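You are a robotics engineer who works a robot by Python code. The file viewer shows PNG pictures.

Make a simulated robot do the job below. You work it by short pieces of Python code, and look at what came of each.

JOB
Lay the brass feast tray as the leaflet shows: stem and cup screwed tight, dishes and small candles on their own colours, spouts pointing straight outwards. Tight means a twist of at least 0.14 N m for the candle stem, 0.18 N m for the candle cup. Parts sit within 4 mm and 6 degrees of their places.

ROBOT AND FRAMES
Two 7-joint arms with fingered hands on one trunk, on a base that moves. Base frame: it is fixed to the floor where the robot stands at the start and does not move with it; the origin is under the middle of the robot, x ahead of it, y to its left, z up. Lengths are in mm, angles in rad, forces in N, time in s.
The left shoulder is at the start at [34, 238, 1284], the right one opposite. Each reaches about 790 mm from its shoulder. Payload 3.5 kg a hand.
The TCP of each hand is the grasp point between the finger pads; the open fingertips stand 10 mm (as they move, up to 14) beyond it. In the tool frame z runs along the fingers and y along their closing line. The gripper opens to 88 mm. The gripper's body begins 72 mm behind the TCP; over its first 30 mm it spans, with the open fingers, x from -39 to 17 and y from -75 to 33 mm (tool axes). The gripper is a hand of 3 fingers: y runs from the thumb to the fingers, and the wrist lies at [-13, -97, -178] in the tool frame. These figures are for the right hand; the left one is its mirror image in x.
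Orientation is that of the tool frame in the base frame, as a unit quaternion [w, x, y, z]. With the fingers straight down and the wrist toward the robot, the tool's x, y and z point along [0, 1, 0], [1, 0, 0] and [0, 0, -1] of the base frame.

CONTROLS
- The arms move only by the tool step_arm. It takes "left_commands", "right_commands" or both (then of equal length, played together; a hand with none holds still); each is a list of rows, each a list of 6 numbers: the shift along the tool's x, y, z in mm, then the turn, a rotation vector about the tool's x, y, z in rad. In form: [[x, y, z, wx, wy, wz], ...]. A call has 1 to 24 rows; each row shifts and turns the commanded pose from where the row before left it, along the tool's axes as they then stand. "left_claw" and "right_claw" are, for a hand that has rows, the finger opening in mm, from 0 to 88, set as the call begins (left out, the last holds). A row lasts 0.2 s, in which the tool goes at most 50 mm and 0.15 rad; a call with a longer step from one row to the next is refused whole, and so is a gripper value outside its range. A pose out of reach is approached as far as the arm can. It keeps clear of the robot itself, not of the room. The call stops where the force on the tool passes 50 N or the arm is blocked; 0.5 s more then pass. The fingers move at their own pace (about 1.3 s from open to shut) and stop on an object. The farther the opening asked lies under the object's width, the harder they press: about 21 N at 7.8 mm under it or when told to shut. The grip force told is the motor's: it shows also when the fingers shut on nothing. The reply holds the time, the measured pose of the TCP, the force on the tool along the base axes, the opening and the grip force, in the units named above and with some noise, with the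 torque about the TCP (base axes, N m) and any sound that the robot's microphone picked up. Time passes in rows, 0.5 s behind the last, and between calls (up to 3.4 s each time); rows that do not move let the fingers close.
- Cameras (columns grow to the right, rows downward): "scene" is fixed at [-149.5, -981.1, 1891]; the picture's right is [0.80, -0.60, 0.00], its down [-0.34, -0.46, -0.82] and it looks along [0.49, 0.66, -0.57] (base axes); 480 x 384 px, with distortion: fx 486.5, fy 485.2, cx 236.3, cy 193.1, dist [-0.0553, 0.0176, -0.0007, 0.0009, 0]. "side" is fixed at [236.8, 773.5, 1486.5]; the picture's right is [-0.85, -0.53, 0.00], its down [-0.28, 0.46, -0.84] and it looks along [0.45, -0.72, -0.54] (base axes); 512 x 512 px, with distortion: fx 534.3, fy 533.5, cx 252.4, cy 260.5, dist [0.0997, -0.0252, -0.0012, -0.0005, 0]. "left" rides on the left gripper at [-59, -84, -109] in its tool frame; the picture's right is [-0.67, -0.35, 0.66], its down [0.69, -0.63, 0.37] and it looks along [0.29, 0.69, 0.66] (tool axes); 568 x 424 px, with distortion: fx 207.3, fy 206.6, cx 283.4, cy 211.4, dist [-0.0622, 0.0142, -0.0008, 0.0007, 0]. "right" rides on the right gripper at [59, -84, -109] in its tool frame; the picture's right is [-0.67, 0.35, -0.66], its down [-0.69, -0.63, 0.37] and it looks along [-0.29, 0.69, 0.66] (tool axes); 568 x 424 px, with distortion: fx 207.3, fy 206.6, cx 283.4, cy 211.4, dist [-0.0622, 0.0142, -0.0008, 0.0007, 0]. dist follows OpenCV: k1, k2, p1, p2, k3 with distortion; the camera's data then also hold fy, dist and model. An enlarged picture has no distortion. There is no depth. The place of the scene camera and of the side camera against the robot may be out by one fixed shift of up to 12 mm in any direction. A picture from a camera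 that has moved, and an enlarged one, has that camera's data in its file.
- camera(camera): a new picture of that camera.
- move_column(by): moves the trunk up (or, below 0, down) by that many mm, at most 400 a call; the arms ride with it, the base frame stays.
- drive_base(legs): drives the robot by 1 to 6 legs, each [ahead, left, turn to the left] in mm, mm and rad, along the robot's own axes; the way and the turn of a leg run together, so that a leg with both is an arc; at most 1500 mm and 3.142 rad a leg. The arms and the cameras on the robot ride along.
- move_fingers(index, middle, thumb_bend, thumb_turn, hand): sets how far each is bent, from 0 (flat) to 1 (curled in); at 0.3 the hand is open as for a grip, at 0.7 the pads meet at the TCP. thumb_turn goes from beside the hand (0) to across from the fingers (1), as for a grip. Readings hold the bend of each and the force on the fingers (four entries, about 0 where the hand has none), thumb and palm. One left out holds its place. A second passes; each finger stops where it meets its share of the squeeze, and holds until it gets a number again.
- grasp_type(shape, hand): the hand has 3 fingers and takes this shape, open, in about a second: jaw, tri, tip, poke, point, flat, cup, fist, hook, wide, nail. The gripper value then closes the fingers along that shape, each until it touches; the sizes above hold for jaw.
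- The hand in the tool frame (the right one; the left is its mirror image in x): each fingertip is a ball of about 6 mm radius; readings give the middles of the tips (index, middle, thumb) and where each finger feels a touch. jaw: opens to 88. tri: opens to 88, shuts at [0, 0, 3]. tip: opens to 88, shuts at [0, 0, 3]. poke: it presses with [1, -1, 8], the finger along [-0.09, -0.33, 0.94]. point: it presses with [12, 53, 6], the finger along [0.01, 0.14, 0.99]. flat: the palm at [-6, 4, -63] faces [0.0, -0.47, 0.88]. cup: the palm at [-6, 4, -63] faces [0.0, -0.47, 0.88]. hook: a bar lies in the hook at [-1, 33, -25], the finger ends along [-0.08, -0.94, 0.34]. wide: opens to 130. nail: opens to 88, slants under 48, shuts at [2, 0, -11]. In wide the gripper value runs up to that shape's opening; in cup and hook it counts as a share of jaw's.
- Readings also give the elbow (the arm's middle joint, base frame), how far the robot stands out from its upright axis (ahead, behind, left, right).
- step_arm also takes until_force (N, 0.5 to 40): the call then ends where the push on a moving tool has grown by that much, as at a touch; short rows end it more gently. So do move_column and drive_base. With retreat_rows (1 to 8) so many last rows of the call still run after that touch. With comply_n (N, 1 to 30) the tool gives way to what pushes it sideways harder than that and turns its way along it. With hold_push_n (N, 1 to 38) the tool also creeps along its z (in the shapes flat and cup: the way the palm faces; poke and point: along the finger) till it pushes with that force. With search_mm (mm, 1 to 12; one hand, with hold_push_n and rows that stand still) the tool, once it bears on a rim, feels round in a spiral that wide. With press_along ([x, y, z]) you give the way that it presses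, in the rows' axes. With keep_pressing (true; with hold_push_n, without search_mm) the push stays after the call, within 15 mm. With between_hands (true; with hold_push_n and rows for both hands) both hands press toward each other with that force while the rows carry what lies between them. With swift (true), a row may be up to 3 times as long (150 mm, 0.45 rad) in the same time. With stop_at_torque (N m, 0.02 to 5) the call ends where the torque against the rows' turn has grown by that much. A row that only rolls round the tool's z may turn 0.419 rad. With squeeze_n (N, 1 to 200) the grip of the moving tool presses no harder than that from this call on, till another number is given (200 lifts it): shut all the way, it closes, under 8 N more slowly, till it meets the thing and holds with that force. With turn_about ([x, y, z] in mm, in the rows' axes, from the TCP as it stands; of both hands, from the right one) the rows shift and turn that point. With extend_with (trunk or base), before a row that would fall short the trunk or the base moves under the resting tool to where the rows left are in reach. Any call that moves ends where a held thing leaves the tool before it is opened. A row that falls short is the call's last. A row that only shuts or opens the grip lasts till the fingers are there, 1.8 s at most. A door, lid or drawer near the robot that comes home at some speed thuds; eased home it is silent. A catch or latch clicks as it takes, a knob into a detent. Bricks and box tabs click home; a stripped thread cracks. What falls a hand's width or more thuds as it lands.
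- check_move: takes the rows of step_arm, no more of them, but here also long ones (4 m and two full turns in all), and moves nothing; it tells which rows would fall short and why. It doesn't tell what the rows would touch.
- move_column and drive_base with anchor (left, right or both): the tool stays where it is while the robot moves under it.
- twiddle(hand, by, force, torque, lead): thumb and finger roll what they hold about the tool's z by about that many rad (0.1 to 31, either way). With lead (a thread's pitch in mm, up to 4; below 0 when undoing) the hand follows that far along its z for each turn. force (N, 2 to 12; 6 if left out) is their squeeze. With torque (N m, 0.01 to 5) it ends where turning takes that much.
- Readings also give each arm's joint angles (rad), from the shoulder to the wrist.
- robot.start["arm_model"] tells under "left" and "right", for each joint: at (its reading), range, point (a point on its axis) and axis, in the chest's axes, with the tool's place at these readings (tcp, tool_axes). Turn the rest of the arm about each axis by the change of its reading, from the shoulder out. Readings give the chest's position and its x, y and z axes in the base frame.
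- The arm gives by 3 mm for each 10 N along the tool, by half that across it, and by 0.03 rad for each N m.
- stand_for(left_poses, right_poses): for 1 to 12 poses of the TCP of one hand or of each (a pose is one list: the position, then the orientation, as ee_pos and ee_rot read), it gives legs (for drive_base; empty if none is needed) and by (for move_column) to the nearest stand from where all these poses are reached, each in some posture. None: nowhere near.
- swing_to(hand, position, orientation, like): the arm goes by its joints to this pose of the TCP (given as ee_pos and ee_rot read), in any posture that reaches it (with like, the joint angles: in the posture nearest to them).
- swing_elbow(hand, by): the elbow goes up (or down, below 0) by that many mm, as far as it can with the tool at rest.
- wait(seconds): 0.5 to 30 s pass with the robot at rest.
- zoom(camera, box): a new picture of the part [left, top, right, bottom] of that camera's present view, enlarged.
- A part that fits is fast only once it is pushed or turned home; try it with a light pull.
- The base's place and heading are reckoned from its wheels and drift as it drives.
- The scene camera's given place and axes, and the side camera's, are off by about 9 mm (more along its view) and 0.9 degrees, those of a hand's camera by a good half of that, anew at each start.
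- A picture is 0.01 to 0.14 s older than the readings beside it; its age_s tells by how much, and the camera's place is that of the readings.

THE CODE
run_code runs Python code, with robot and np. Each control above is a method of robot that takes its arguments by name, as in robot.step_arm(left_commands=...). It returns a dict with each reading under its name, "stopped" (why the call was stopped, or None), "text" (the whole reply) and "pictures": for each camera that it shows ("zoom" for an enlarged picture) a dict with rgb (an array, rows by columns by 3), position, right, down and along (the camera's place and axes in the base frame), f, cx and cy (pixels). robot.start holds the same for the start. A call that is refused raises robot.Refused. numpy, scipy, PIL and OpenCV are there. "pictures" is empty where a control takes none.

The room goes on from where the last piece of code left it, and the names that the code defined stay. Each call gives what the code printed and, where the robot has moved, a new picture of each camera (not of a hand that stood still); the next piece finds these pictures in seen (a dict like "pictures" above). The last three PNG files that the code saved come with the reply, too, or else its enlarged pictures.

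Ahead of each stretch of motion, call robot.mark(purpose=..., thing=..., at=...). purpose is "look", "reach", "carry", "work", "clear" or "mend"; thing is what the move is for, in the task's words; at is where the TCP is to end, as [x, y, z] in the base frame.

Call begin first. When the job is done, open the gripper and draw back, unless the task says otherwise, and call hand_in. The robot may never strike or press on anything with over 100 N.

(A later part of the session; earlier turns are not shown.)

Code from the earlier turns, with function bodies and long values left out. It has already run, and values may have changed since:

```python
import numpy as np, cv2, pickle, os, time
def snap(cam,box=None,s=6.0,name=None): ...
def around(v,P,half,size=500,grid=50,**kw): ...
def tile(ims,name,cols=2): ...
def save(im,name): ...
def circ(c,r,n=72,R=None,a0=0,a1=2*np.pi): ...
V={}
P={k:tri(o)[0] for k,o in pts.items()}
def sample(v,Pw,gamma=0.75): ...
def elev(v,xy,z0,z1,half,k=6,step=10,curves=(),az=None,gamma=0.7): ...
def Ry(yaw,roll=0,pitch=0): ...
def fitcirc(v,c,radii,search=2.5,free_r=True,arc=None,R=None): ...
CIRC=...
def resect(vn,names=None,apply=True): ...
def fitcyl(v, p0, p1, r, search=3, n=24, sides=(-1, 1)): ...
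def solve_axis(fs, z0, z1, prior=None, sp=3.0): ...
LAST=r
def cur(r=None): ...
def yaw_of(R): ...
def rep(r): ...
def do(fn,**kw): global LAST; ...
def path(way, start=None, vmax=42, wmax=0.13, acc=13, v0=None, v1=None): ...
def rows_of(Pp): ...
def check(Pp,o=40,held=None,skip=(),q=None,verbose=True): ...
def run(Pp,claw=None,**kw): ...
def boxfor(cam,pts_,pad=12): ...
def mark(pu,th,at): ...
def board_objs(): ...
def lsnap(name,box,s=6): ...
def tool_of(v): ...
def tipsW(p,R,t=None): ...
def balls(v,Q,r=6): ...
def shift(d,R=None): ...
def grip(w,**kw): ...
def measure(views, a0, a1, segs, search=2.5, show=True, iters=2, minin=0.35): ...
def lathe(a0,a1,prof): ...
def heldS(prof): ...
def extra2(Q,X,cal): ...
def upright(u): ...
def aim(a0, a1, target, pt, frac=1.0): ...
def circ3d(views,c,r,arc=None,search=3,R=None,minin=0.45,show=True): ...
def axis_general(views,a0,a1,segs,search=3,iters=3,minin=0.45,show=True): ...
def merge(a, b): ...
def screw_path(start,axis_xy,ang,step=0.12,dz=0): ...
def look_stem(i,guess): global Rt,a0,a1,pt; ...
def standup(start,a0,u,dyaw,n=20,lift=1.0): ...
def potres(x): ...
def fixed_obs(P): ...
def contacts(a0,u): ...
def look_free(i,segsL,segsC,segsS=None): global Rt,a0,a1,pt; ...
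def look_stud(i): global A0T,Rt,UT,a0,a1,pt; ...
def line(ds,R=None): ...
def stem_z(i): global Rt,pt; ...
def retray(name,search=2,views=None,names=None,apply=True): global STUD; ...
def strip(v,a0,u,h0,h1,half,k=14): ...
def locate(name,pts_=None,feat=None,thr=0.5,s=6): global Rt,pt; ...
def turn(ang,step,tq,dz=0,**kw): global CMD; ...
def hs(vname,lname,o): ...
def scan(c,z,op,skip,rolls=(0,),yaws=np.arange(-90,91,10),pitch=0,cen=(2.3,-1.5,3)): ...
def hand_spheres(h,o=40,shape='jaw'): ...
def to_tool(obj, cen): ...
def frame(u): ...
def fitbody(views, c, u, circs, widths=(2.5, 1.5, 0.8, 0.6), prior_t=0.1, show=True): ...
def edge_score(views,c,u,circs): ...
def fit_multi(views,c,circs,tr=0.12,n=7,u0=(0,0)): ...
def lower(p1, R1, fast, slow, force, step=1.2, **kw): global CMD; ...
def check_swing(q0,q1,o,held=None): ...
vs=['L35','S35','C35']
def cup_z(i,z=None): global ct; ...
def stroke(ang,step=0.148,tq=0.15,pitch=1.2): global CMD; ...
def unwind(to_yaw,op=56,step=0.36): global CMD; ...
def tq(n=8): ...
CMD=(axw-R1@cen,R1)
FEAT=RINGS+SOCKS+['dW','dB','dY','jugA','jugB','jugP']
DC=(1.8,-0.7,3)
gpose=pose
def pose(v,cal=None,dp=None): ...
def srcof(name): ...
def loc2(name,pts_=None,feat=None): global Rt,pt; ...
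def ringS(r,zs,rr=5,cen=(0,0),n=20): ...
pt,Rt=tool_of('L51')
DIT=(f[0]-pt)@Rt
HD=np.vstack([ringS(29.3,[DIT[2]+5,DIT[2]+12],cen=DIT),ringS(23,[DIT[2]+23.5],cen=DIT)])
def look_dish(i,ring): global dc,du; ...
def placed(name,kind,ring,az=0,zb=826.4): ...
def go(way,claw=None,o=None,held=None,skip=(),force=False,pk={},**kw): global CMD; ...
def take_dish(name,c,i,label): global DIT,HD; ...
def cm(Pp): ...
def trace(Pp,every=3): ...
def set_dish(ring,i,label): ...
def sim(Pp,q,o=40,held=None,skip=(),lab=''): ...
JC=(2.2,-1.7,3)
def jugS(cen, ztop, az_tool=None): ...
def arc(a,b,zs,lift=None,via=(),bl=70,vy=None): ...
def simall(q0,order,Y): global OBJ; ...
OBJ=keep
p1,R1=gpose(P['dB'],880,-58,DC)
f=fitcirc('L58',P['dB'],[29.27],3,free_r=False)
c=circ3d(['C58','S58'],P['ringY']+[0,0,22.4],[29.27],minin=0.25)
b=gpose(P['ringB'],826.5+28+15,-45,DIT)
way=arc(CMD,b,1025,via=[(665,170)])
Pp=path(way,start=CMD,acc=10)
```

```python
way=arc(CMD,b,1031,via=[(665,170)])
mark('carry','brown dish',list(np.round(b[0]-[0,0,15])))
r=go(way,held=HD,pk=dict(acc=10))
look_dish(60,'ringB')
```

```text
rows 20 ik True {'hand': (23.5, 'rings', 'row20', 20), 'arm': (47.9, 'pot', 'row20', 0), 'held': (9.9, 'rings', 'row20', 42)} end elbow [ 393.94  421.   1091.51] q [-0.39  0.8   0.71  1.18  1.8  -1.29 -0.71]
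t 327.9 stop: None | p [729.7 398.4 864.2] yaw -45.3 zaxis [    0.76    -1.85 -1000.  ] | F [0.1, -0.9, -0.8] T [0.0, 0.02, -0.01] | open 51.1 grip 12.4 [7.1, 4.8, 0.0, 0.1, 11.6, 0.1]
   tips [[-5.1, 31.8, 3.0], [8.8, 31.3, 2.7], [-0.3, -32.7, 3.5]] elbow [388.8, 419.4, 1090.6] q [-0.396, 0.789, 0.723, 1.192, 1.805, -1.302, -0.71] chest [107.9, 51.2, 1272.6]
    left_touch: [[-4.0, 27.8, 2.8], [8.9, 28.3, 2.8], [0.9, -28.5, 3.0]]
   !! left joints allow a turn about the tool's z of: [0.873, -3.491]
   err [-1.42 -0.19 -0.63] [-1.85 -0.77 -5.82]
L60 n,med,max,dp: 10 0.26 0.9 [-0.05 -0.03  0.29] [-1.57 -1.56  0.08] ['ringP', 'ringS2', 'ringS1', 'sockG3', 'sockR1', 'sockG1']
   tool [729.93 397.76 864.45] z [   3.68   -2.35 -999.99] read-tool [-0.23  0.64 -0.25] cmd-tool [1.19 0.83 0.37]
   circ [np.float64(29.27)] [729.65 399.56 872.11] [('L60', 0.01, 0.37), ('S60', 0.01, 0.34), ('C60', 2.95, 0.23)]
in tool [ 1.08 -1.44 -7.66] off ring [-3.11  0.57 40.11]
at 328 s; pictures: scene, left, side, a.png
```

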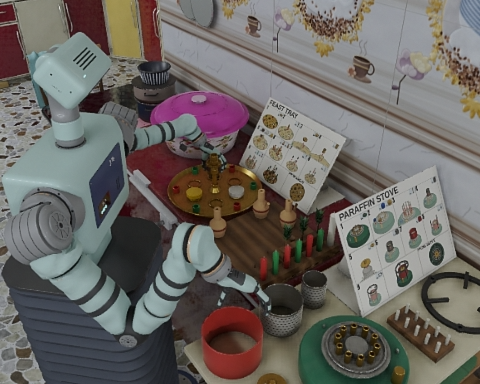

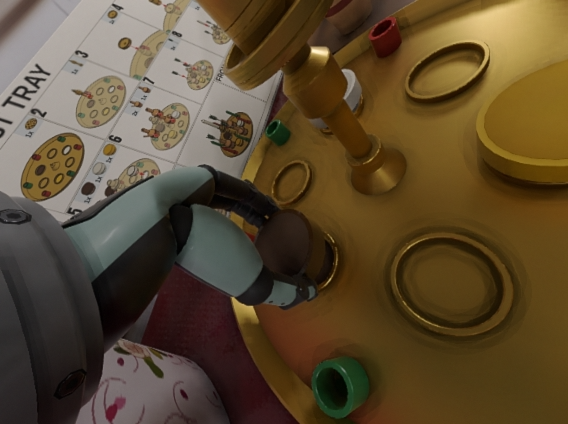

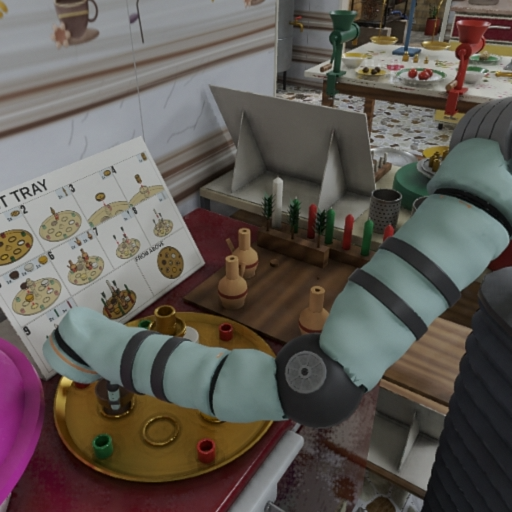

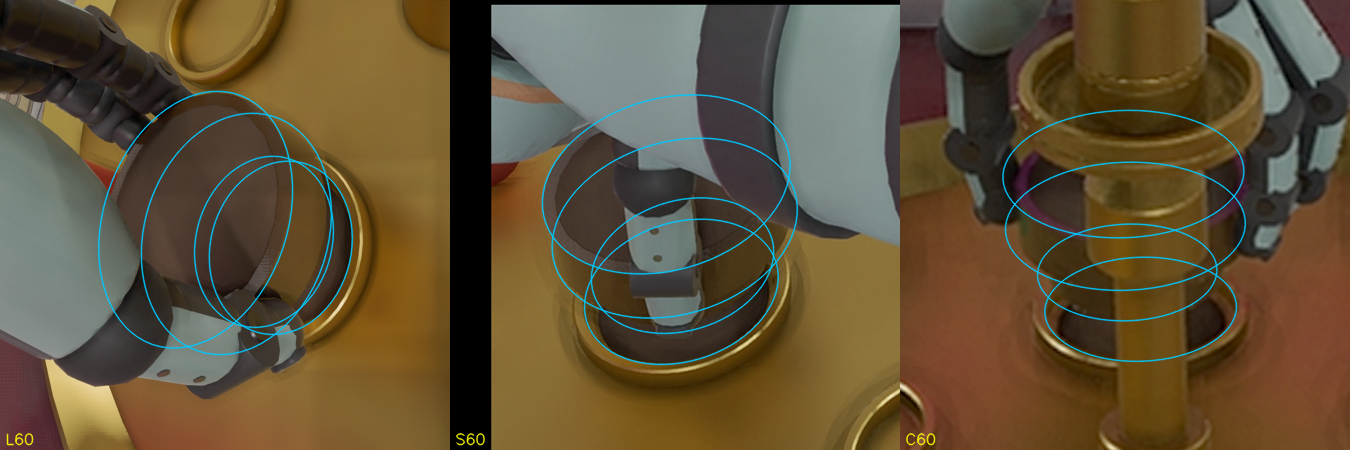

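```python
def dish_hand(i):
    global dc
    f=fitcirc('L%d'%i,pt+Rt@DIT,[29.27],2.5,free_r=False); dc=f[0]; print('in tool',(dc-pt)@Rt,f[2],'was',DIT,'off ring',dc-P['ringB'])
    tile([around(v+str(i),dc-[0,0,15],50,size=520,grid=0,gamma=0.55,curves=[circ(dc,29.3),circ(dc-[0,0,15],29.3),circ(P['ringB'],23.6)]) for v in 'LSC'],'a',3)
dish_hand(60)
```

```text
in tool [ 2.35  1.06 -4.67] 0.5666666666666667 was [ 1.44  0.88 -4.67] off ring [-0.43 -0.31 37.13]
at 328 s; pictures: a.png
```

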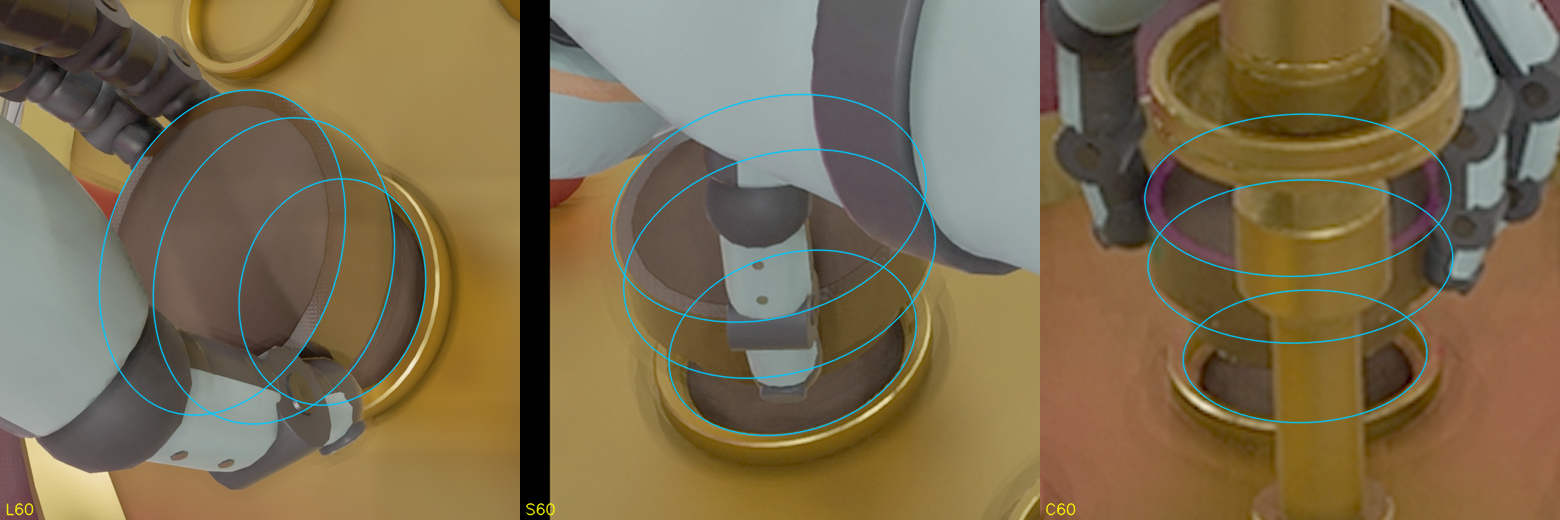

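```python
d=np.r_[(P['ringB']-dc)[:2],0]; h=dc[2]-854.45
mark('carry','brown dish',list(np.round(CMD[0]+d-[0,0,h])))
r=lower(CMD[0]+d-[0,0,2],CMD[1],max(3,h-8),9,2.0,step=1.5)
loc2('L61',pts_=[cur()[0],P['ringB']]); c0=pt+Rt@DIT
snap('side',boxfor('side',[c0,P['ringB']],pad=28),name='S61'); snap('scene',boxfor('scene',[c0,P['ringB']],pad=20),name='C61')
dish_hand(61); print(dc[2]-854.45)
```

```text
t 330.4 stop: stopped in row 10 (left hand): the force on the tool changed by as much as was asked; the commanded pose now lies on the row's line, as far along as the tool got | p [730.5 398.1 848.3] yaw -45.3 zaxis [    2.61    -1.09 -1000.  ] | F [0.3, 0.1, -0.6] T [0.03, -0.02, 0.05] | open 50.9 grip 13.0 [7.6, 4.8, 0.0, 0.0, 11.5, 0.0]
   tips [[-5.1, 31.8, 3.0], [8.8, 31.3, 2.7], [-1.1, -31.7, 2.9]] elbow [393.5, 413.6, 1087.0] q [-0.37, 0.775, 0.714, 1.143, 1.791, -1.286, -0.759] chest [108.0, 51.2, 1272.6]
    left_touch: [[-4.4, 28.8, 3.5], [8.3, 28.2, 3.2], [0.1, -27.5, 3.3]]
   !! left joints allow a turn about the tool's z of: [0.873, -3.491]
   !! stopped in row 10 (left hand): the force on the tool changed by as much as was asked; the commanded pose now lies on the row's line, as far along as the tool got
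   err [-1.05 -0.8   1.15] [-1.08 -2.61 -5.82]
L61 n,med,max,dp: 12 0.28 1.1 [-0.57 -0.16  0.63] [0.24 0.1  0.77] ['ringP', 'ringS2', 'ringS1', 'sockG3', 'sockR1', 'sockG1']
   tool [729.57 398.26 849.34] z [   3.28   -1.22 -999.99] read-tool [ 0.93 -0.16 -1.04] cmd-tool [ 1.99  0.64 -0.41]
in tool [ 1.97  1.05 -4.67] 0.5666666666666667 was [ 1.44  0.88 -4.67] off ring [-1.06 -0.08 22.02]
-0.4336983379621415
at 330 s; pictures: scene, left, side, a.png
```

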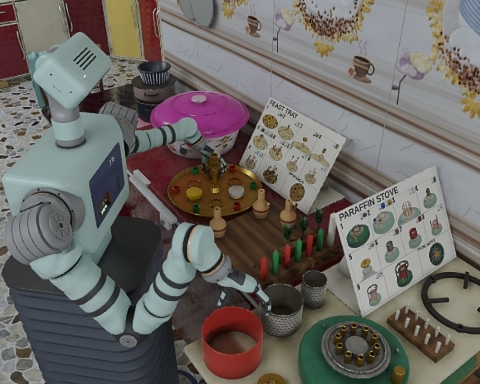

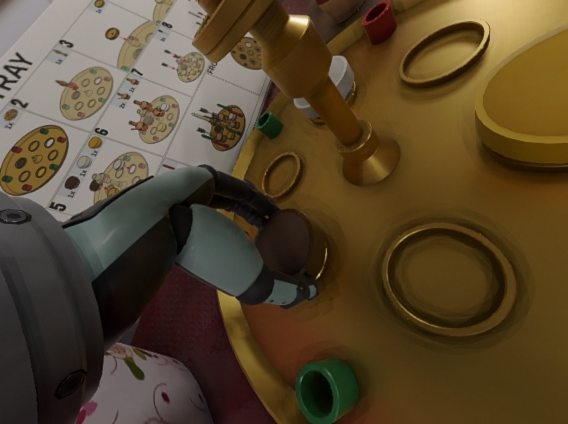

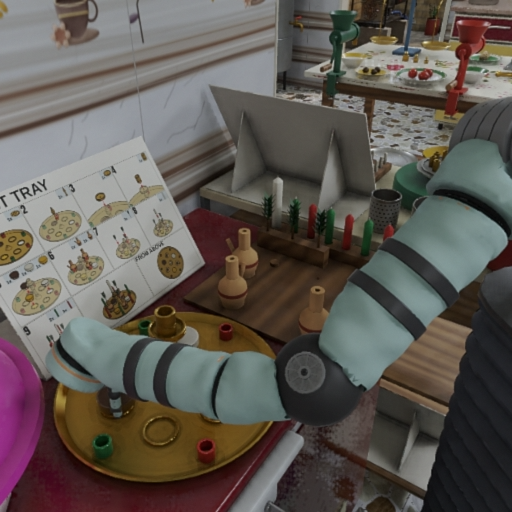

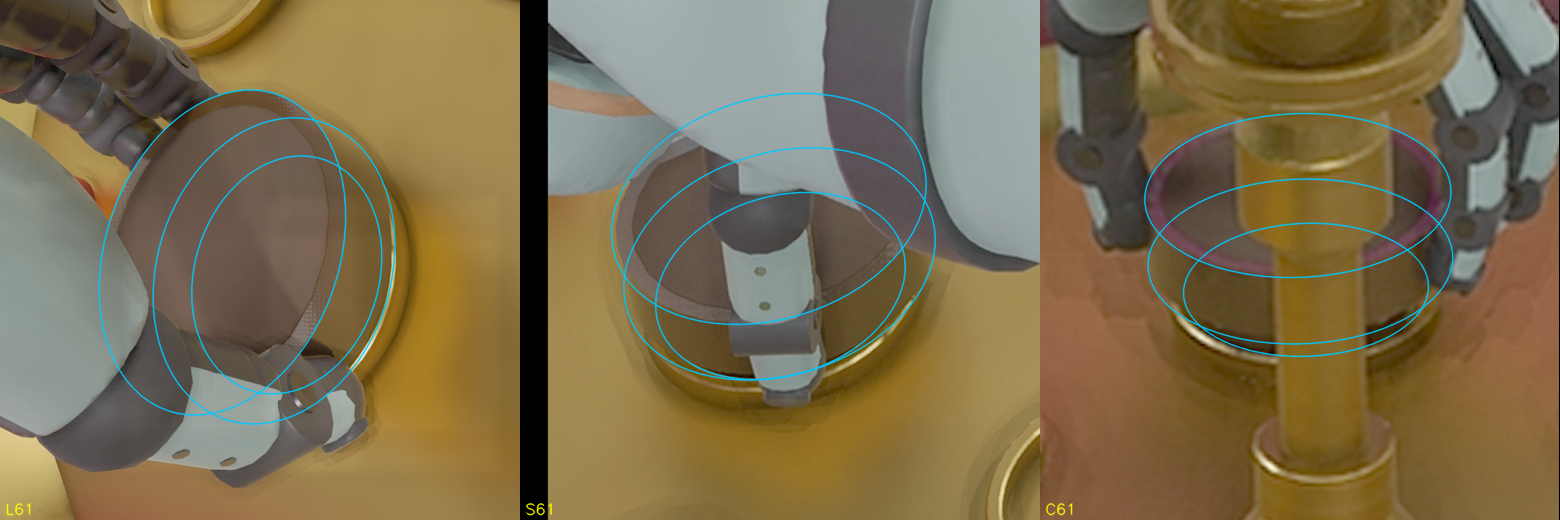

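```python
placed('dB','dish','ringB'); FEAT.remove('ringB')
h=gpose(P['jugP'],953,-78,JC)
way=[(np.r_[CMD[0][:2],1012],CMD[1],(70,60)),([640,230,1012],None,70),(np.r_[h[0][:2]+[10,15],985],h[1],(60,20)),(h[0],h[1],0)]
Pp=path(way,start=CMD); sim(Pp,LAST['left_joint angles'],70,None,('dB',)); sim(Pp[4:],LAST['left_joint angles'],70,None,('dB',)); cm(Pp)
for p,R in Pp: print(np.round(p),end=' ')
```

```text
n16 ok=1 {'hand': (14, 'rings', 0), 'arm': (39, 'pot', 0), 'held': (999,)} lim (0.16, 4) |q6|>1.28 dq 0.15 elb [ 392.  432. 1101.] [-0.5  0.9  0.2  2.3  1.5 -1.3  0.1]
         n12 ok=1 {'hand': (25, 'jugP', 12), 'arm': (112, 'pot', 0), 'held': (999,)} lim (0.16, 4) |q6|>1.33 dq 0.15 elb [ 391.  431. 1100.] [-0.5  0.9  0.2  2.3  1.5 -1.3  0.1]
every row is in reach
[732. 399. 849.] [732. 399. 858.] [732. 399. 879.] [732. 399. 912.] [731. 399. 953.] [726. 388. 991.] [ 710.  358. 1011.] [ 690.  323. 1012.] [ 671.  287. 1012.] [ 651.  252. 1011.] [ 630.  217. 1007.] [ 609.  183. 1002.] [586. 150. 995.] [567. 121. 986.] [554. 102. 975.] [548.  93. 962.] [546.  90. 956.]
at 330 s; pictures: scene, side
```

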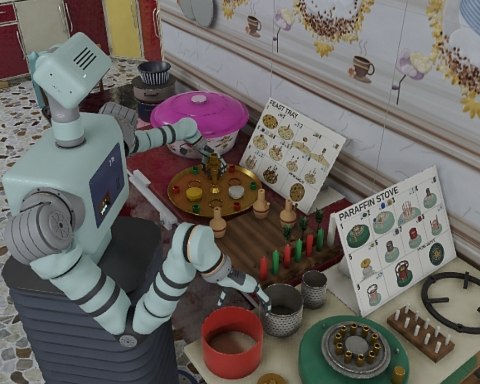

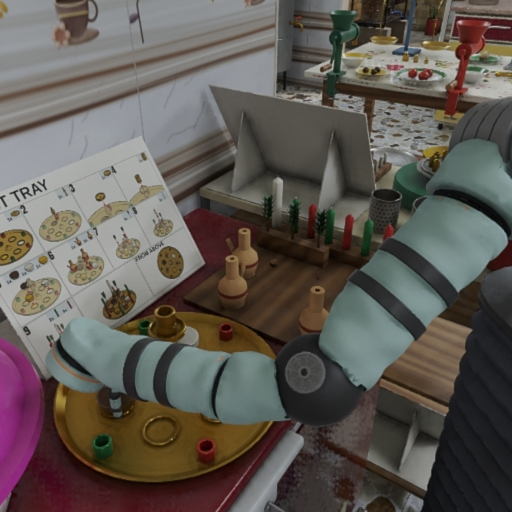

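```python
mark('clear','brown dish',list(np.round(CMD[0]+[0,0,60])))
r=grip(70)
mark('reach','plain jug',list(np.round(h[0])))
r=go(way,skip=('dB',))
loc2('L62',pts_=[P['jugP'],P['jugP']-[0,0,100]])
f=fitcirc('L62',P['jugP'],CIRC['jugP'],3,free_r=False); print(f,'jug in tool',(f[0]-pt)@Rt)
snap('side',[0,130,215,380],name='S62'); snap('scene',[235,95,350,215],name='C62'); snap('side',[65,315,280,465],s=4.5,name='T62')
c=circ3d(['T62','L62'],P['ringB']+[0,0,22.4],[29.27],minin=0.25) if False else fitcirc('T62',P['ringB']+[0,0,22.45],[29.27],free_r=False); print('brown off ring',c[0]-P['ringB'],c[2])
# leaflet, rectified
o=P['lf1']; ex=(P['lf2']-P['lf1']); W_=np.linalg.norm(ex); ex/=W_; ey=P['lf3']-P['lf1']; ey-=ex*(ey@ex); H_=np.linalg.norm(ey); ey/=H_
a=np.arange(W_,0,-1/3.6); b_=np.arange(H_,0,-1/3.6)
save(sample(V['S62'],o+a[None,:,None]*ex+b_[:,None,None]*ey,0.8),'leaf')
tile([around('L62',P['jugP']-[0,0,30],60,size=500,grid=0,curves=[circ(f[0],12.1)])],'a',1)
```

```text
t 331.6 stop: None | p [730.3 398.1 848.3] yaw -45.3 zaxis [    2.61    -1.09 -1000.  ] | F [-0.1, 0.5, -0.3] T [0.0, -0.01, 0.0] | open 71.7 grip 0.1 [0.0, 0.0, 0.0, 0.1, 0.0, 0.1]
   tips [[-5.2, 41.0, 3.2], [9.8, 41.1, 4.2], [0.3, -41.5, 3.0]] elbow [393.5, 413.6, 1087.0] q [-0.37, 0.775, 0.714, 1.143, 1.792, -1.286, -0.759] chest [107.8, 51.1, 1272.6]
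    left_mean force: [-0.19, 0.07, 0.02]
   !! left joints allow a turn about the tool's z of: [0.873, -3.491]
rows 16 ik True {'hand': (14.2, 'rings', 'row0', 20), 'arm': (39.5, 'pot', 'row0', 0), 'held': (999,)} end elbow [ 391.46  431.92 1101.09] q [-0.46  0.88  0.21  2.34  1.46 -1.32  0.1 ]
t 335.2 stop: None | p [544.3  89.3 954.3] yaw -78.1 zaxis [    1.78     2.2  -1000.  ] | F [0.0, 0.6, 0.5] T [0.01, 0.01, 0.01] | open 71.9 grip 0.0 [0.1, 0.1, 0.0, 0.1, 0.0, 0.1]
   tips [[-5.2, 41.0, 3.2], [9.8, 41.1, 4.2], [0.3, -41.5, 3.0]] elbow [384.9, 428.4, 1101.3] q [-0.473, 0.855, 0.218, 2.356, 1.449, -1.33, 0.087] chest [105.2, 50.1, 1273.7]
   !! left joints allow a turn about the tool's z of: [4.538, -0.524]
   err [-2.07 -0.82 -1.7 ] [ 2.2  -1.78 -1.15]
L62 n,med,max,dp: 5 0.06 0.2 [-0.99  0.   -0.01] [ 1.59 -1.36  0.55] ['sockR1', 'jugA', 'jugP']
   tool [543.2   89.71 954.74] z [   4.1     3.87 -999.98] read-tool [ 1.1  -0.41 -0.44] cmd-tool [3.18 0.41 1.26]
(array([548.16,  92.25, 936.03]), array([ 4.4, 12.1]), np.float64(0.7166666666666667)) jug in tool [ 5.3  -1.4  18.74]
brown off ring [-1.3   0.12 22.45] 0.3888888888888889
at 335 s; pictures: scene, left, side, leaf.png, a.png
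```

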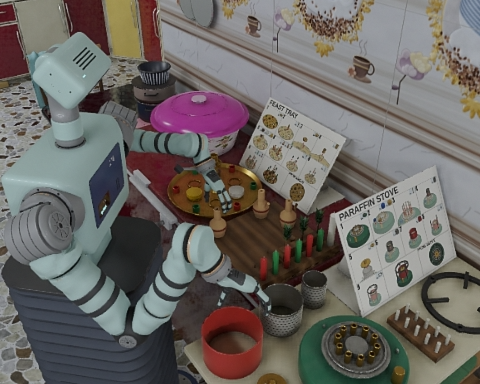

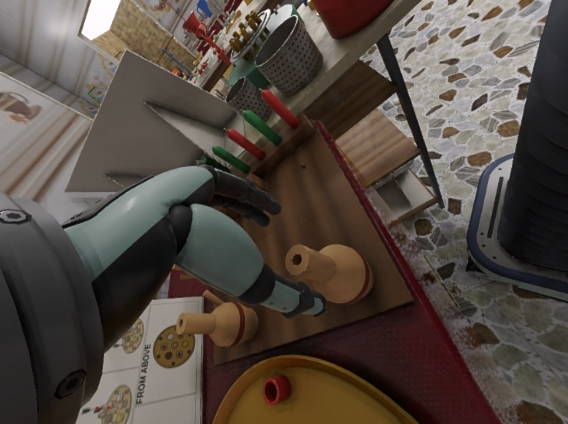

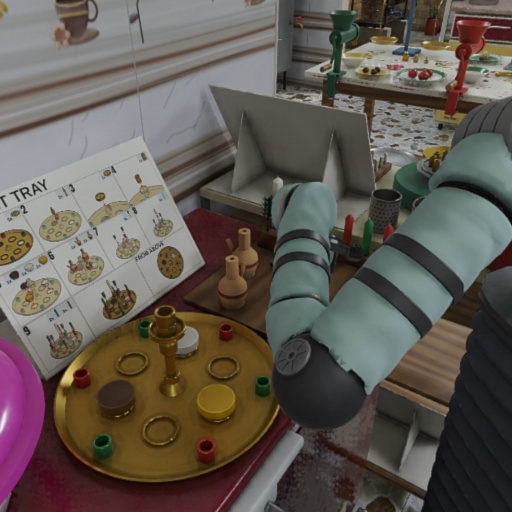

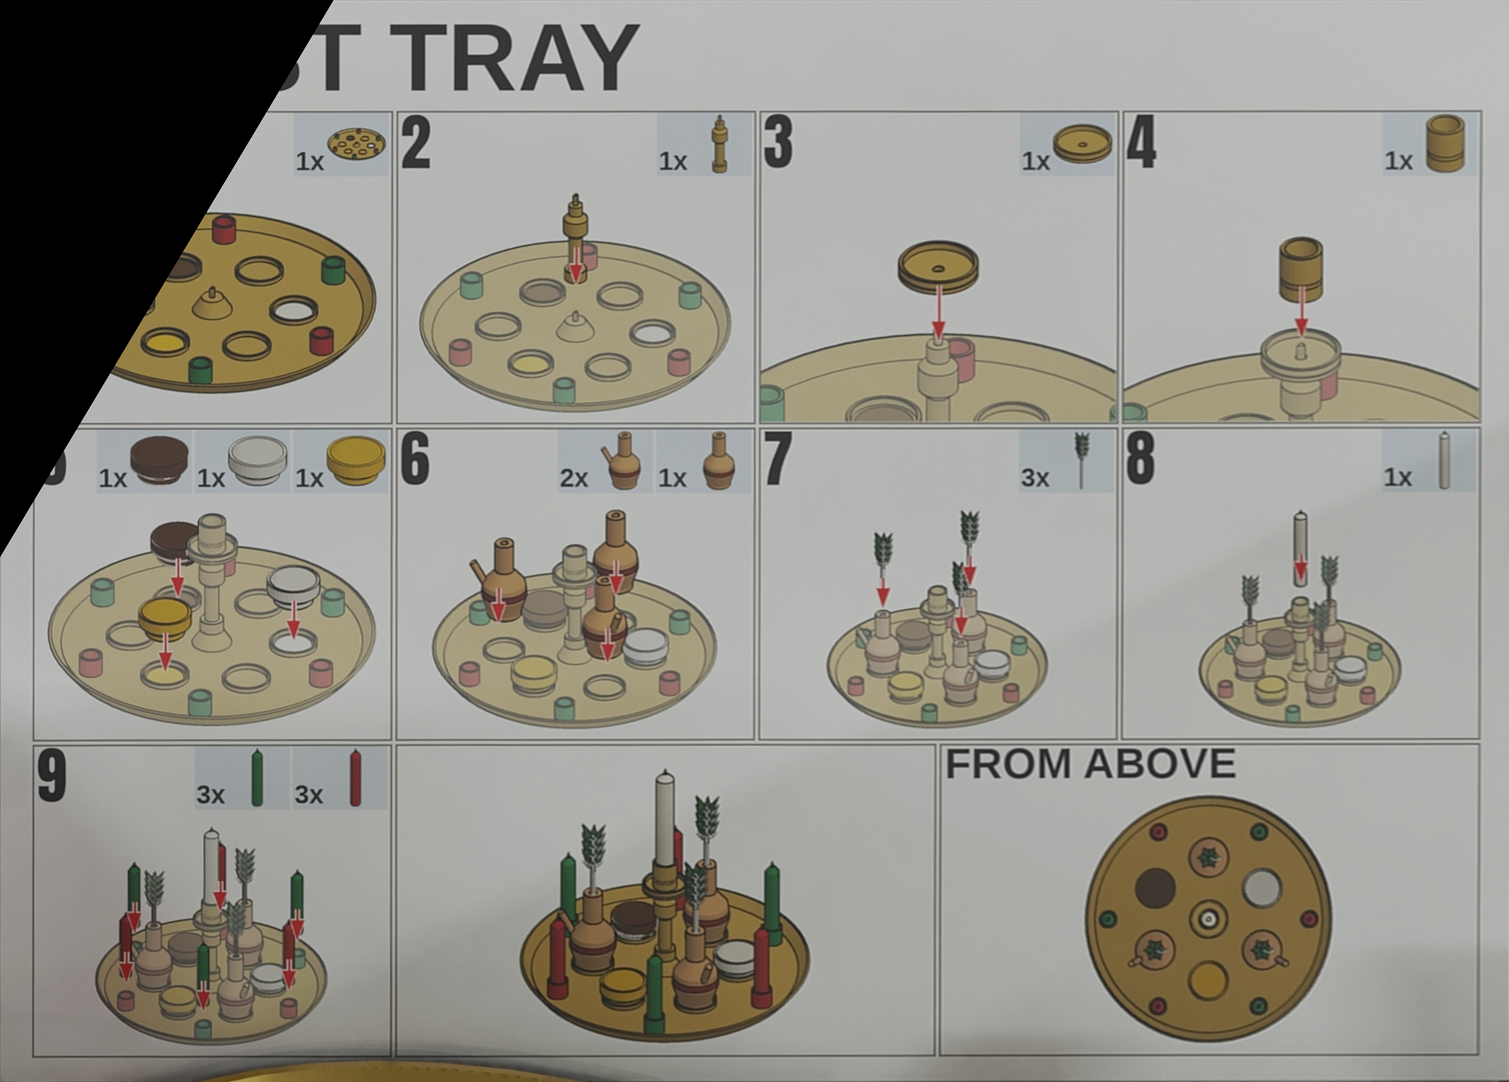

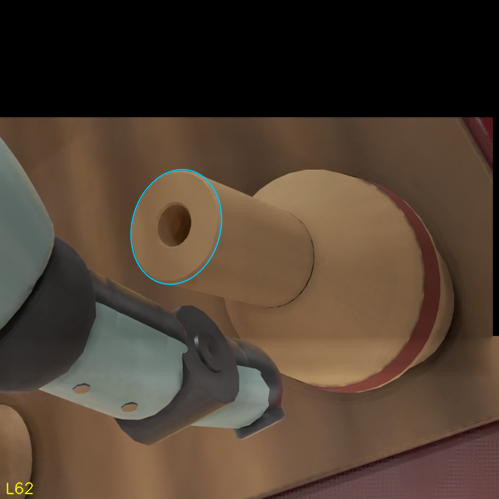

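```python
def take_jug(name,c,i,label,zg=922.5):
    global JIT
    d=to_tool(np.r_[c[:2],zg],JC); print(d)
    mark('reach',label,list(np.round(CMD[0]+d)))
    go([(CMD[0]+[d[0],d[1],-12],CMD[1],6),shift(d)+(0,)],claw=42,skip=(name,),pk=dict(acc=7))
    r=grip(0,squeeze_n=15)
    ff=r['left_finger forces']
    v=lsnap('L%d'%i,boxfor('left',[c,c-[0,0,90]],pad=55)); p_,R_=tool_of(v)
    f=fitcirc(v,p_+R_@np.array([2.3,-1.5,p_[2]-936]),CIRC[name],3,free_r=False); JIT=(f[0]-p_)@R_; print('jug top in tool',JIT,f[2],'world',f[0])
    tile([around(v,f[0]-[0,0,30],50,size=500,grid=0,curves=[circ(f[0],12.1),circ(f[0]-[0,0,39],12.1)])],'a',1)
    if min(ff[0],ff[1],ff[4])<1.5: raise RuntimeError('grip')
    OBJ.pop(name); FEAT.remove(name)
take_jug('jugP',f[0],63,'plain jug')
HJ=jugS(JIT,JIT[2])
b=gpose(P['ringP'],932.4+15,-50,JIT)
way=arc(CMD,b,985,via=[(645,165),(765,205)],bl=45)
Pp=path(way,start=CMD,acc=8); sim(Pp,LAST['left_joint angles'],22,HJ); sim(Pp[:-3],LAST['left_joint angles'],22,HJ); cm(Pp)
for p,R in Pp: print(np.round(p),end=' ')
```

```text
[  3.16   0.41 -29.26]
rows 4 ik True {'hand': (91.8, 'rim', 'row4', 20), 'arm': (172.8, 'cup', 'row4', 1), 'held': (999,)} end elbow [ 376.45  421.96 1085.15] q [-0.45  0.8   0.17  2.26  1.41 -1.29 -0.01]
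t 336.5 stop: None | p [546.1  89.7 925.3] yaw -78.1 zaxis [    1.78     2.2  -1000.  ] | F [0.1, 0.4, 0.4] T [-0.03, -0.01, -0.02] | open 41.0 grip 0.0 [0.0, 0.0, 0.0, 0.0, 0.0, 0.0]
   tips [[-5.0, 24.8, 2.8], [9.5, 25.9, 3.5], [0.2, -27.6, 2.7]] elbow [372.7, 422.0, 1088.0] q [-0.466, 0.803, 0.164, 2.281, 1.395, -1.281, -0.005] chest [105.3, 50.1, 1273.7]
   !! left joints allow a turn about the tool's z of: [4.538, -1.745]
   err [-3.43 -0.83 -1.44] [ 2.2  -1.78 -1.15]
t 338.0 stop: None | p [546.   89.9 925.3] yaw -78.1 zaxis [    1.78     2.2  -1000.  ] | F [-0.3, 0.2, 0.9] T [0.02, 0.01, -0.01] | open 15.7 grip 15.1 [5.2, 3.7, 0.0, 0.0, 9.3, 0.0]
   tips [[-5.1, 12.9, 2.9], [9.0, 15.1, 2.5], [0.5, -14.4, 2.6]] elbow [372.7, 422.0, 1088.0] q [-0.466, 0.803, 0.164, 2.281, 1.395, -1.281, -0.005] chest [105.2, 50.1, 1273.7]
    left_mean force: [-0.05, 0.01, 0.09]
    left_touch: [[-3.1, 10.1, 3.8], [8.1, 10.1, 3.4], [-0.1, -10.5, 3.4]]
   !! left joints allow a turn about the tool's z of: [4.538, -1.745]
jug top in tool [  2.16  -0.56 -11.  ] 0.5611111111111111 world [548.15  90.89 936.01]
         n16 ok=1 {'hand': (36, 'pan', 16), 'arm': (104, 'cup', 16), 'held': (10, 'rings', 16)} lim (0.18, 4) |q6|>1.28 dq 0.15 elb [ 437.  421. 1123.] [-0.3  1.   0.6  1.3  1.8 -1.3 -0.4]
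         n13 ok=1 {'hand': (43, 'pan', 13), 'arm': (131, 'cup', 13), 'held': (34, 'pan', 12)} lim (0.18, 4) |q6|>1.28 dq 0.15 elb [ 438.  431. 1139.] [-0.4  1.   0.6  1.4  1.9 -1.4 -0.4]
every row is in reach
[550.  91. 927.] [550.  91. 933.] [550.  91. 947.] [553.  93. 968.] [571. 107. 983.] [600. 130. 985.] [633. 152. 985.] [669. 171. 985.] [706. 185. 985.] [742. 204. 985.] [765. 236. 985.] [771. 270. 985.] [774. 298. 982.] [775. 315. 968.] [775. 319. 952.] [775. 319. 941.] [775. 319. 936.]
at 338 s; pictures: scene, left, side, a.png
```

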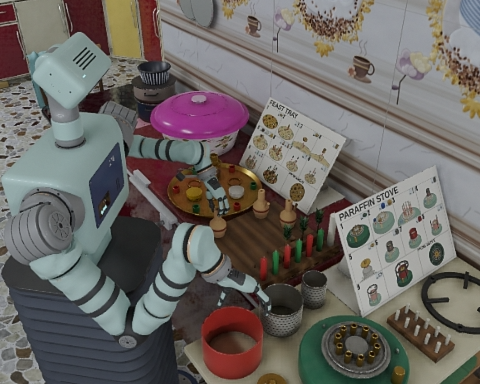

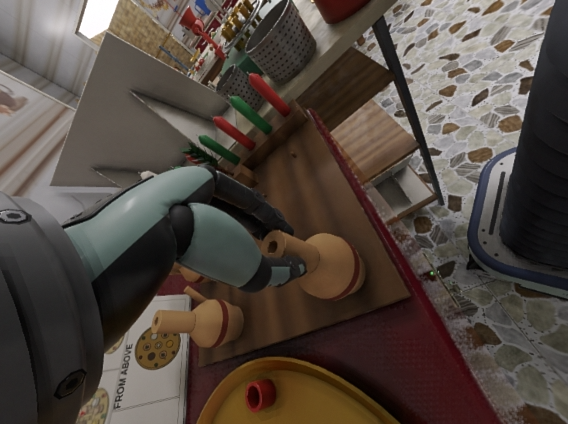

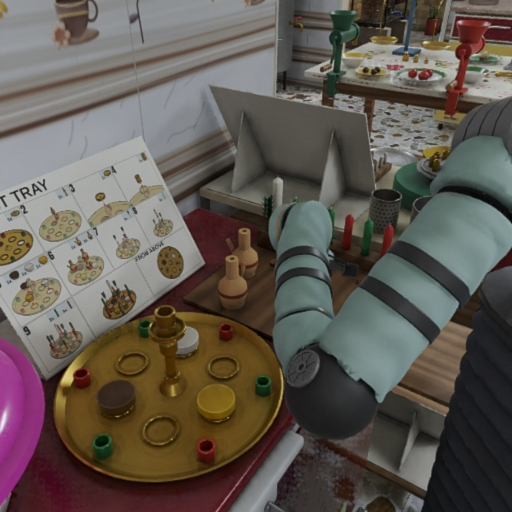

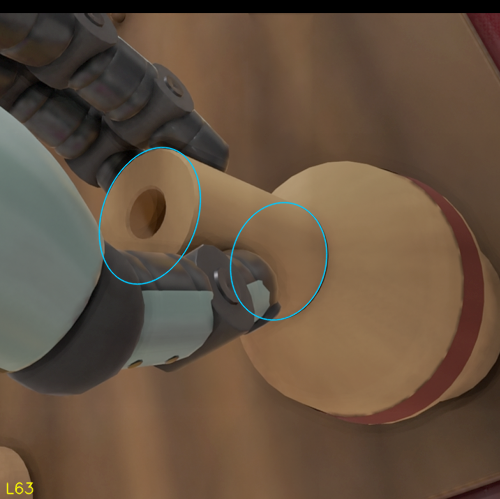

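```python
mark('carry','plain jug',list(np.round(b[0]-[0,0,15])))
r=go(way,held=HJ,pk=dict(acc=8))
def views_jug(i,ring):
    global jt,vs
    c0=cur()[0]+cur()[1]@JIT
    loc2('L%d'%i,pts_=[c0,c0-[0,0,100],P[ring]]); c0=pt+Rt@JIT
    snap('side',boxfor('side',[c0,P[ring]],pad=32),name='S%d'%i); snap('scene',boxfor('scene',[c0,P[ring]],pad=24),name='C%d'%i); vs=['L%d'%i,'S%d'%i,'C%d'%i]
    jt=circ3d(vs,c0,[4.4,12.1],search=3,minin=0.3); print('top in tool',(jt-pt)@Rt,'off ring',jt-P[ring])
views_jug(64,'ringP')
tile([elev(v,jt,820,955,42,k=5.3) for v in vs],'a',3)
print(srcof('fit_multi')); print(srcof('lathe')); print(srcof('fitbody'))
```

```text
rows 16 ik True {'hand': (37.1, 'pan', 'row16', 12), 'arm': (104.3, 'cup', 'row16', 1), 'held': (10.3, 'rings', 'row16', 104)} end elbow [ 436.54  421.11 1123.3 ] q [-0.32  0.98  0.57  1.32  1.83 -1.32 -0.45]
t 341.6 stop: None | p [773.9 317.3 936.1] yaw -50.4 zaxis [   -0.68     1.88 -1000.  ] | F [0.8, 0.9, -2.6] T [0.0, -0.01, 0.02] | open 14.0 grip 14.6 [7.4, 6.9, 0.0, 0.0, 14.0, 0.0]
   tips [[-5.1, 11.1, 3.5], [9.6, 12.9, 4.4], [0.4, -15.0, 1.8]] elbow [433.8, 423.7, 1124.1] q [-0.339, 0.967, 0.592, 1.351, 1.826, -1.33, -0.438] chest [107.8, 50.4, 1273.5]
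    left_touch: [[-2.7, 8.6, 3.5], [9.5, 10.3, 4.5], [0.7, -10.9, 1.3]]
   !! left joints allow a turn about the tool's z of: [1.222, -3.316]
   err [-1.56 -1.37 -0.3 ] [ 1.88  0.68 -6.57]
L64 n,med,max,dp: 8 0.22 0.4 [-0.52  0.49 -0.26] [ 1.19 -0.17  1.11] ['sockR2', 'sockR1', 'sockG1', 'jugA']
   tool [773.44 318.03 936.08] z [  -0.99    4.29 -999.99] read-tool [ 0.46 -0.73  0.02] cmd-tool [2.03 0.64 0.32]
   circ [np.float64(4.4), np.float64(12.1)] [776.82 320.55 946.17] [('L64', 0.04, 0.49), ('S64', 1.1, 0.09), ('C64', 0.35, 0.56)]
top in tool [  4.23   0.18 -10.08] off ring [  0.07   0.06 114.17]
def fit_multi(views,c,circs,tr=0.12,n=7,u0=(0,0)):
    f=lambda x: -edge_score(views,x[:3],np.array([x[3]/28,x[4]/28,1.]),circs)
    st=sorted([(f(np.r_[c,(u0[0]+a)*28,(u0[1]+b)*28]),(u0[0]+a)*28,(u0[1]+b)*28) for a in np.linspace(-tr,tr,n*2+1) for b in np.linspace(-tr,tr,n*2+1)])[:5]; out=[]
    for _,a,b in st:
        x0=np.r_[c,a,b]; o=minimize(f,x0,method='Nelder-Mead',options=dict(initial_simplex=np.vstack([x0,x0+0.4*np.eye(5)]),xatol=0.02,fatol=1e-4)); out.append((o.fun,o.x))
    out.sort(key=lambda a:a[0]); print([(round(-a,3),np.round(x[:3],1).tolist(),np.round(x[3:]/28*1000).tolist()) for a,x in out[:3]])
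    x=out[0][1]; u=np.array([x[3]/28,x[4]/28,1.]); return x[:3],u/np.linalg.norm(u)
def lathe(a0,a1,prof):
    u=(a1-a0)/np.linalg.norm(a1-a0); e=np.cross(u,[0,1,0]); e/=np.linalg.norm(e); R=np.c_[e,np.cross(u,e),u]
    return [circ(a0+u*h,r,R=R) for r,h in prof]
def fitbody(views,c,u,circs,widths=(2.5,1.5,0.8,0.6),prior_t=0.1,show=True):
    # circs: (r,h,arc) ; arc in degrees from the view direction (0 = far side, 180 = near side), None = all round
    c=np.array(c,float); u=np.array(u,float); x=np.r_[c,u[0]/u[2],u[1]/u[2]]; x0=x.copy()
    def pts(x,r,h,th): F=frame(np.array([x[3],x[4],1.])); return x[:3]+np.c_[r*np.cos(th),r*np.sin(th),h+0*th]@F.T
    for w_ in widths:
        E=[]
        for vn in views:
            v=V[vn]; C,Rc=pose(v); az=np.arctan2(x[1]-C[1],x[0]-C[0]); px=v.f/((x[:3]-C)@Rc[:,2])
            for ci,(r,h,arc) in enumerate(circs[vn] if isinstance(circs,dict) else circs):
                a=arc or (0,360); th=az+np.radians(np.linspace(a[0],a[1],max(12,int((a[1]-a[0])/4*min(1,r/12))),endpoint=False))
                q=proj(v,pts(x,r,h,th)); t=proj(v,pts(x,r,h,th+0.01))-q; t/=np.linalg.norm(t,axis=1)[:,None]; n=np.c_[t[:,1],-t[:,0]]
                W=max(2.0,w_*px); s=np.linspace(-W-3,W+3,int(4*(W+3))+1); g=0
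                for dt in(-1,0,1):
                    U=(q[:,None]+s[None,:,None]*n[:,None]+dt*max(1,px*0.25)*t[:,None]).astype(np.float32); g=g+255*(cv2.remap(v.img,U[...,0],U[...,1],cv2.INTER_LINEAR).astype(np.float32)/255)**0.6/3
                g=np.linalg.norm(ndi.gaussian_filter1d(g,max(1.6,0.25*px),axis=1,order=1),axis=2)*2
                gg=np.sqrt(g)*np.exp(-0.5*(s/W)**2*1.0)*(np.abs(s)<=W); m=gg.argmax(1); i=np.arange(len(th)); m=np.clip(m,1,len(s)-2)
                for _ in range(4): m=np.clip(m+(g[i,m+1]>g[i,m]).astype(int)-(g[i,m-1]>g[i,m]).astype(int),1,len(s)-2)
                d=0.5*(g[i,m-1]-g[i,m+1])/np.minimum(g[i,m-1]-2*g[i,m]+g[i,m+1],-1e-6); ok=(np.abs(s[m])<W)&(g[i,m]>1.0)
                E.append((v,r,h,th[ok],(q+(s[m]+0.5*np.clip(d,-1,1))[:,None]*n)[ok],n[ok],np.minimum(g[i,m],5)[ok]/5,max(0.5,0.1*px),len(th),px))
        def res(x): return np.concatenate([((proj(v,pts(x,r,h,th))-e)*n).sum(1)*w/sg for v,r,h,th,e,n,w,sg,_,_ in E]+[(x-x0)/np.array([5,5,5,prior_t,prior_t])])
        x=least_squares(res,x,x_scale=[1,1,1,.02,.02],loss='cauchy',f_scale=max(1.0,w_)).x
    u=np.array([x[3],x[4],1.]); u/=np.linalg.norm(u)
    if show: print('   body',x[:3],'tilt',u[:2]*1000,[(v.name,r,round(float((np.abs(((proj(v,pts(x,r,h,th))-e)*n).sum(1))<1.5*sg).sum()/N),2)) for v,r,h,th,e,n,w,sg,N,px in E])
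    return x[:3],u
at 342 s; pictures: scene, left, side, a.png
```

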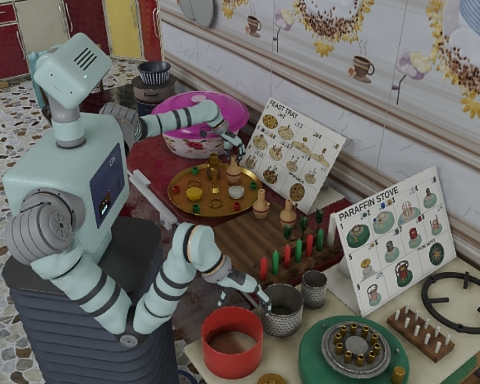

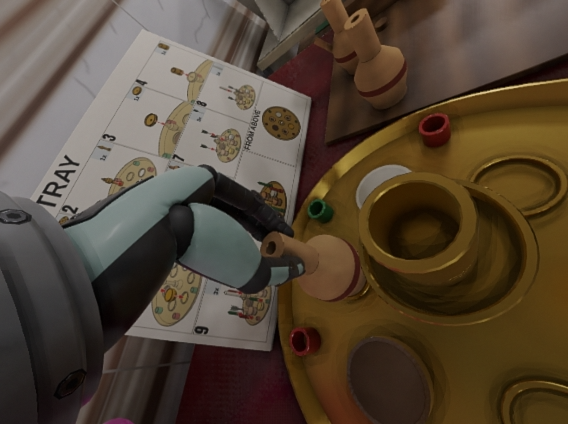

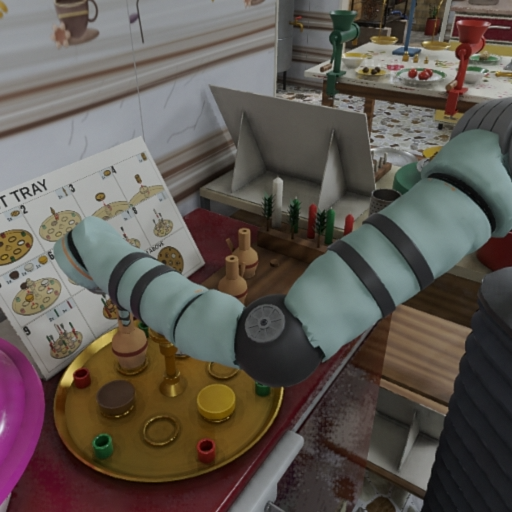

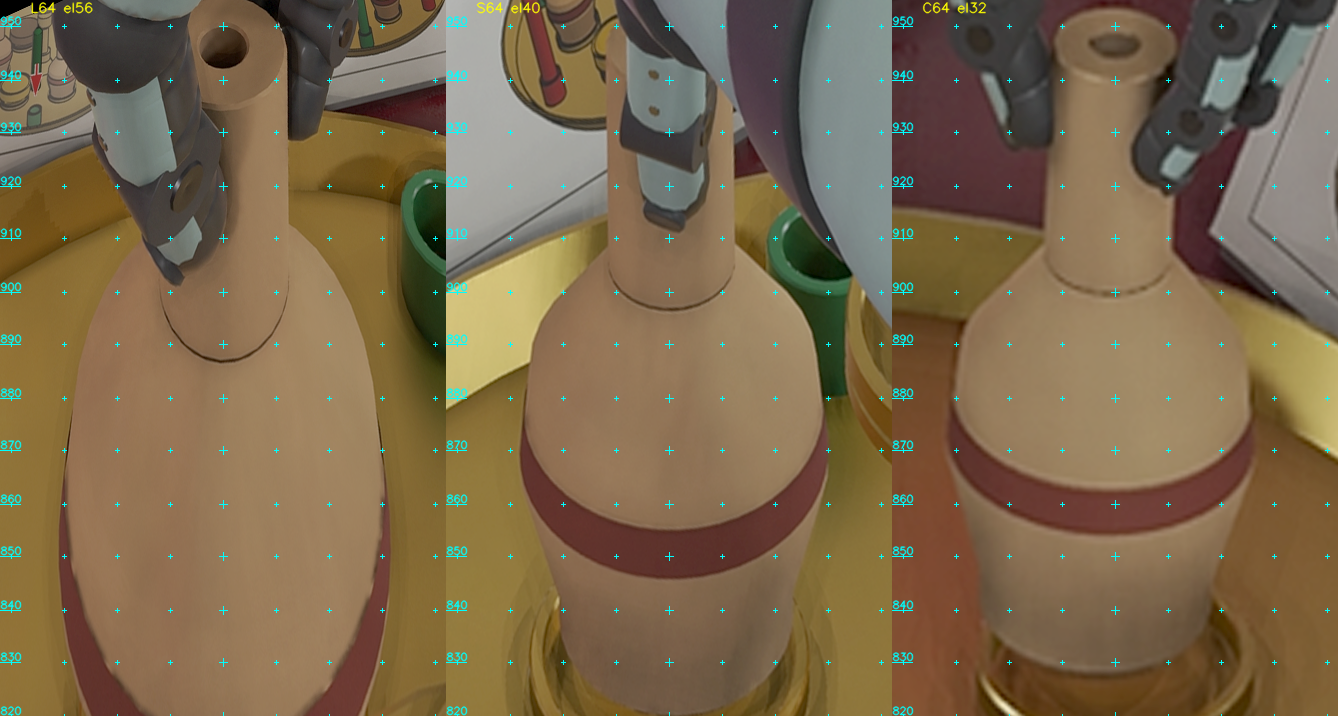

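```python
snap('side',boxfor('side',[P['jugA'],P['jugA']-[0,0,106]],pad=32),name='SA'); snap('scene',boxfor('scene',[P['jugA'],P['jugA']-[0,0,106]],pad=24),name='CA')
# band geometry from the standing jug A
best=[]
for v in ('SA','CA'):
    for h0 in (-67.5,-76.5):
        rs=[]
        for hh in np.arange(h0-3,h0+3.1,0.5):
            f=fitcirc(v,P['jugA']+[0,0,hh],[28.3],1.5,free_r=True,arc=(100,260))
            if f: rs.append((round(float(np.linalg.norm((f[0]-P['jugA'])[:2])),2),hh,round(float(f[1][0]),2),round(float(f[2]),2)))
        print(v,sorted([x for x in rs if x[3]>0.5])[:3])
tile([elev(v,P['jugA'],820,945,48,k=5.3,curves=[circ(P['jugA']+[0,0,h],r_) for r_,h in((12.1,0),(12.1,-42),(28.3,-67.5),(28.3,-76.5),(22,-106))]) for v in ('SA','CA')],'a',2)
```

```text
SA [(0.08, np.float64(-65.5), 28.17, 0.61), (0.57, np.float64(-66.0), 28.16, 0.61), (0.78, np.float64(-65.0), 28.14, 0.61)]
SA []
CA [(0.12, np.float64(-65.5), 28.18, 0.97), (0.57, np.float64(-65.0), 28.17, 0.97), (0.79, np.float64(-66.0), 28.2, 0.97)]
CA [(0.13, np.float64(-73.5), 28.67, 0.91), (0.58, np.float64(-74.0), 28.69, 0.9), (1.23, np.float64(-74.5), 28.69, 0.9)]
at 342 s; pictures: a.png
```

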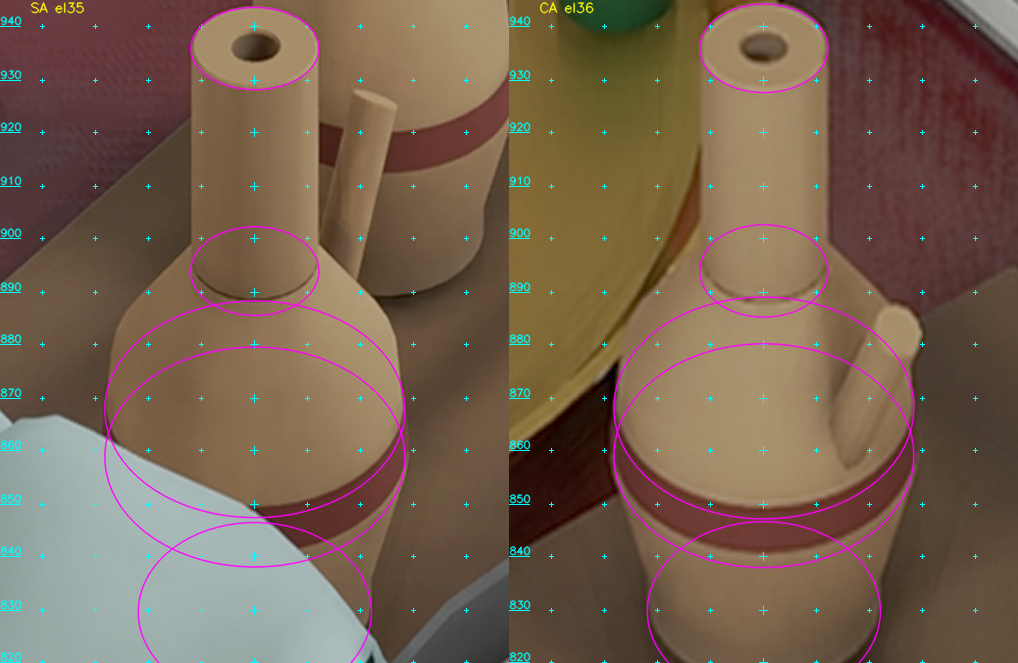

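```python
JCIRC=[(4.4,0,None),(12.1,0,None),(12.1,-39,(110,250)),(28.18,-65.5,(100,260)),(28.67,-73.6,(105,255))]
def fit_jug(vs,c0,u0=None,show=True):
    global jt,ju,jf
    if u0 is None:
        b_=circ3d([v for v in vs],c0-[0,0,65.5],[28.18],arc=(100,260),search=4,minin=0.4); u0=(c0-b_)/np.linalg.norm(c0-b_)
    jt,ju=fitbody(vs,c0,u0,JCIRC,widths=(1.5,1.0,0.6)); jf=jt-106*ju
    print('top',jt,'foot',jf,'tilt deg %.2f'%np.degrees(np.arccos(ju[2])))
    cv=lathe(jt,jt+ju,[(r_,h) for r_,h,_ in JCIRC]+[(22,-106)])
    if show: tile([around(v,jt-55*ju,68,size=520,grid=0,curves=cv) for v in vs],'a',3)
fit_jug(vs,jt); print('foot off ring',jf-P['ringP'],'tilt in tool',ju@Rt)
```

```text
circ [np.float64(28.18)] [775.01 321.01 880.88] [('L64', 0.32, 0.7), ('S64', 0.55, 0.73), ('C64', 0.43, 0.79)]
   body [776.74 320.62 946.35] tilt [ 39.51 -12.32] [('L64', 4.4, 0.97), ('L64', 12.1, 0.52), ('L64', 12.1, 0.83), ('L64', 28.18, 0.57), ('L64', 28.67, 0.24), ('S64', 4.4, 0.09), ('S64', 12.1, 0.34), ('S64', 12.1, 0.54), ('S64', 28.18, 0.62), ('S64', 28.67, 0.86), ('C64', 4.4, 0.88), ('C64', 12.1, 0.63), ('C64', 12.1, 0.2), ('C64', 28.18, 1.0), ('C64', 28.67, 1.0)]
top [776.74 320.62 946.35] foot [772.55 321.92 840.44] tilt deg 2.37
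foot off ring [-4.21  1.44  8.44] tilt in tool [ 0.02  0.03 -1.  ]
at 342 s; pictures: a.png
```

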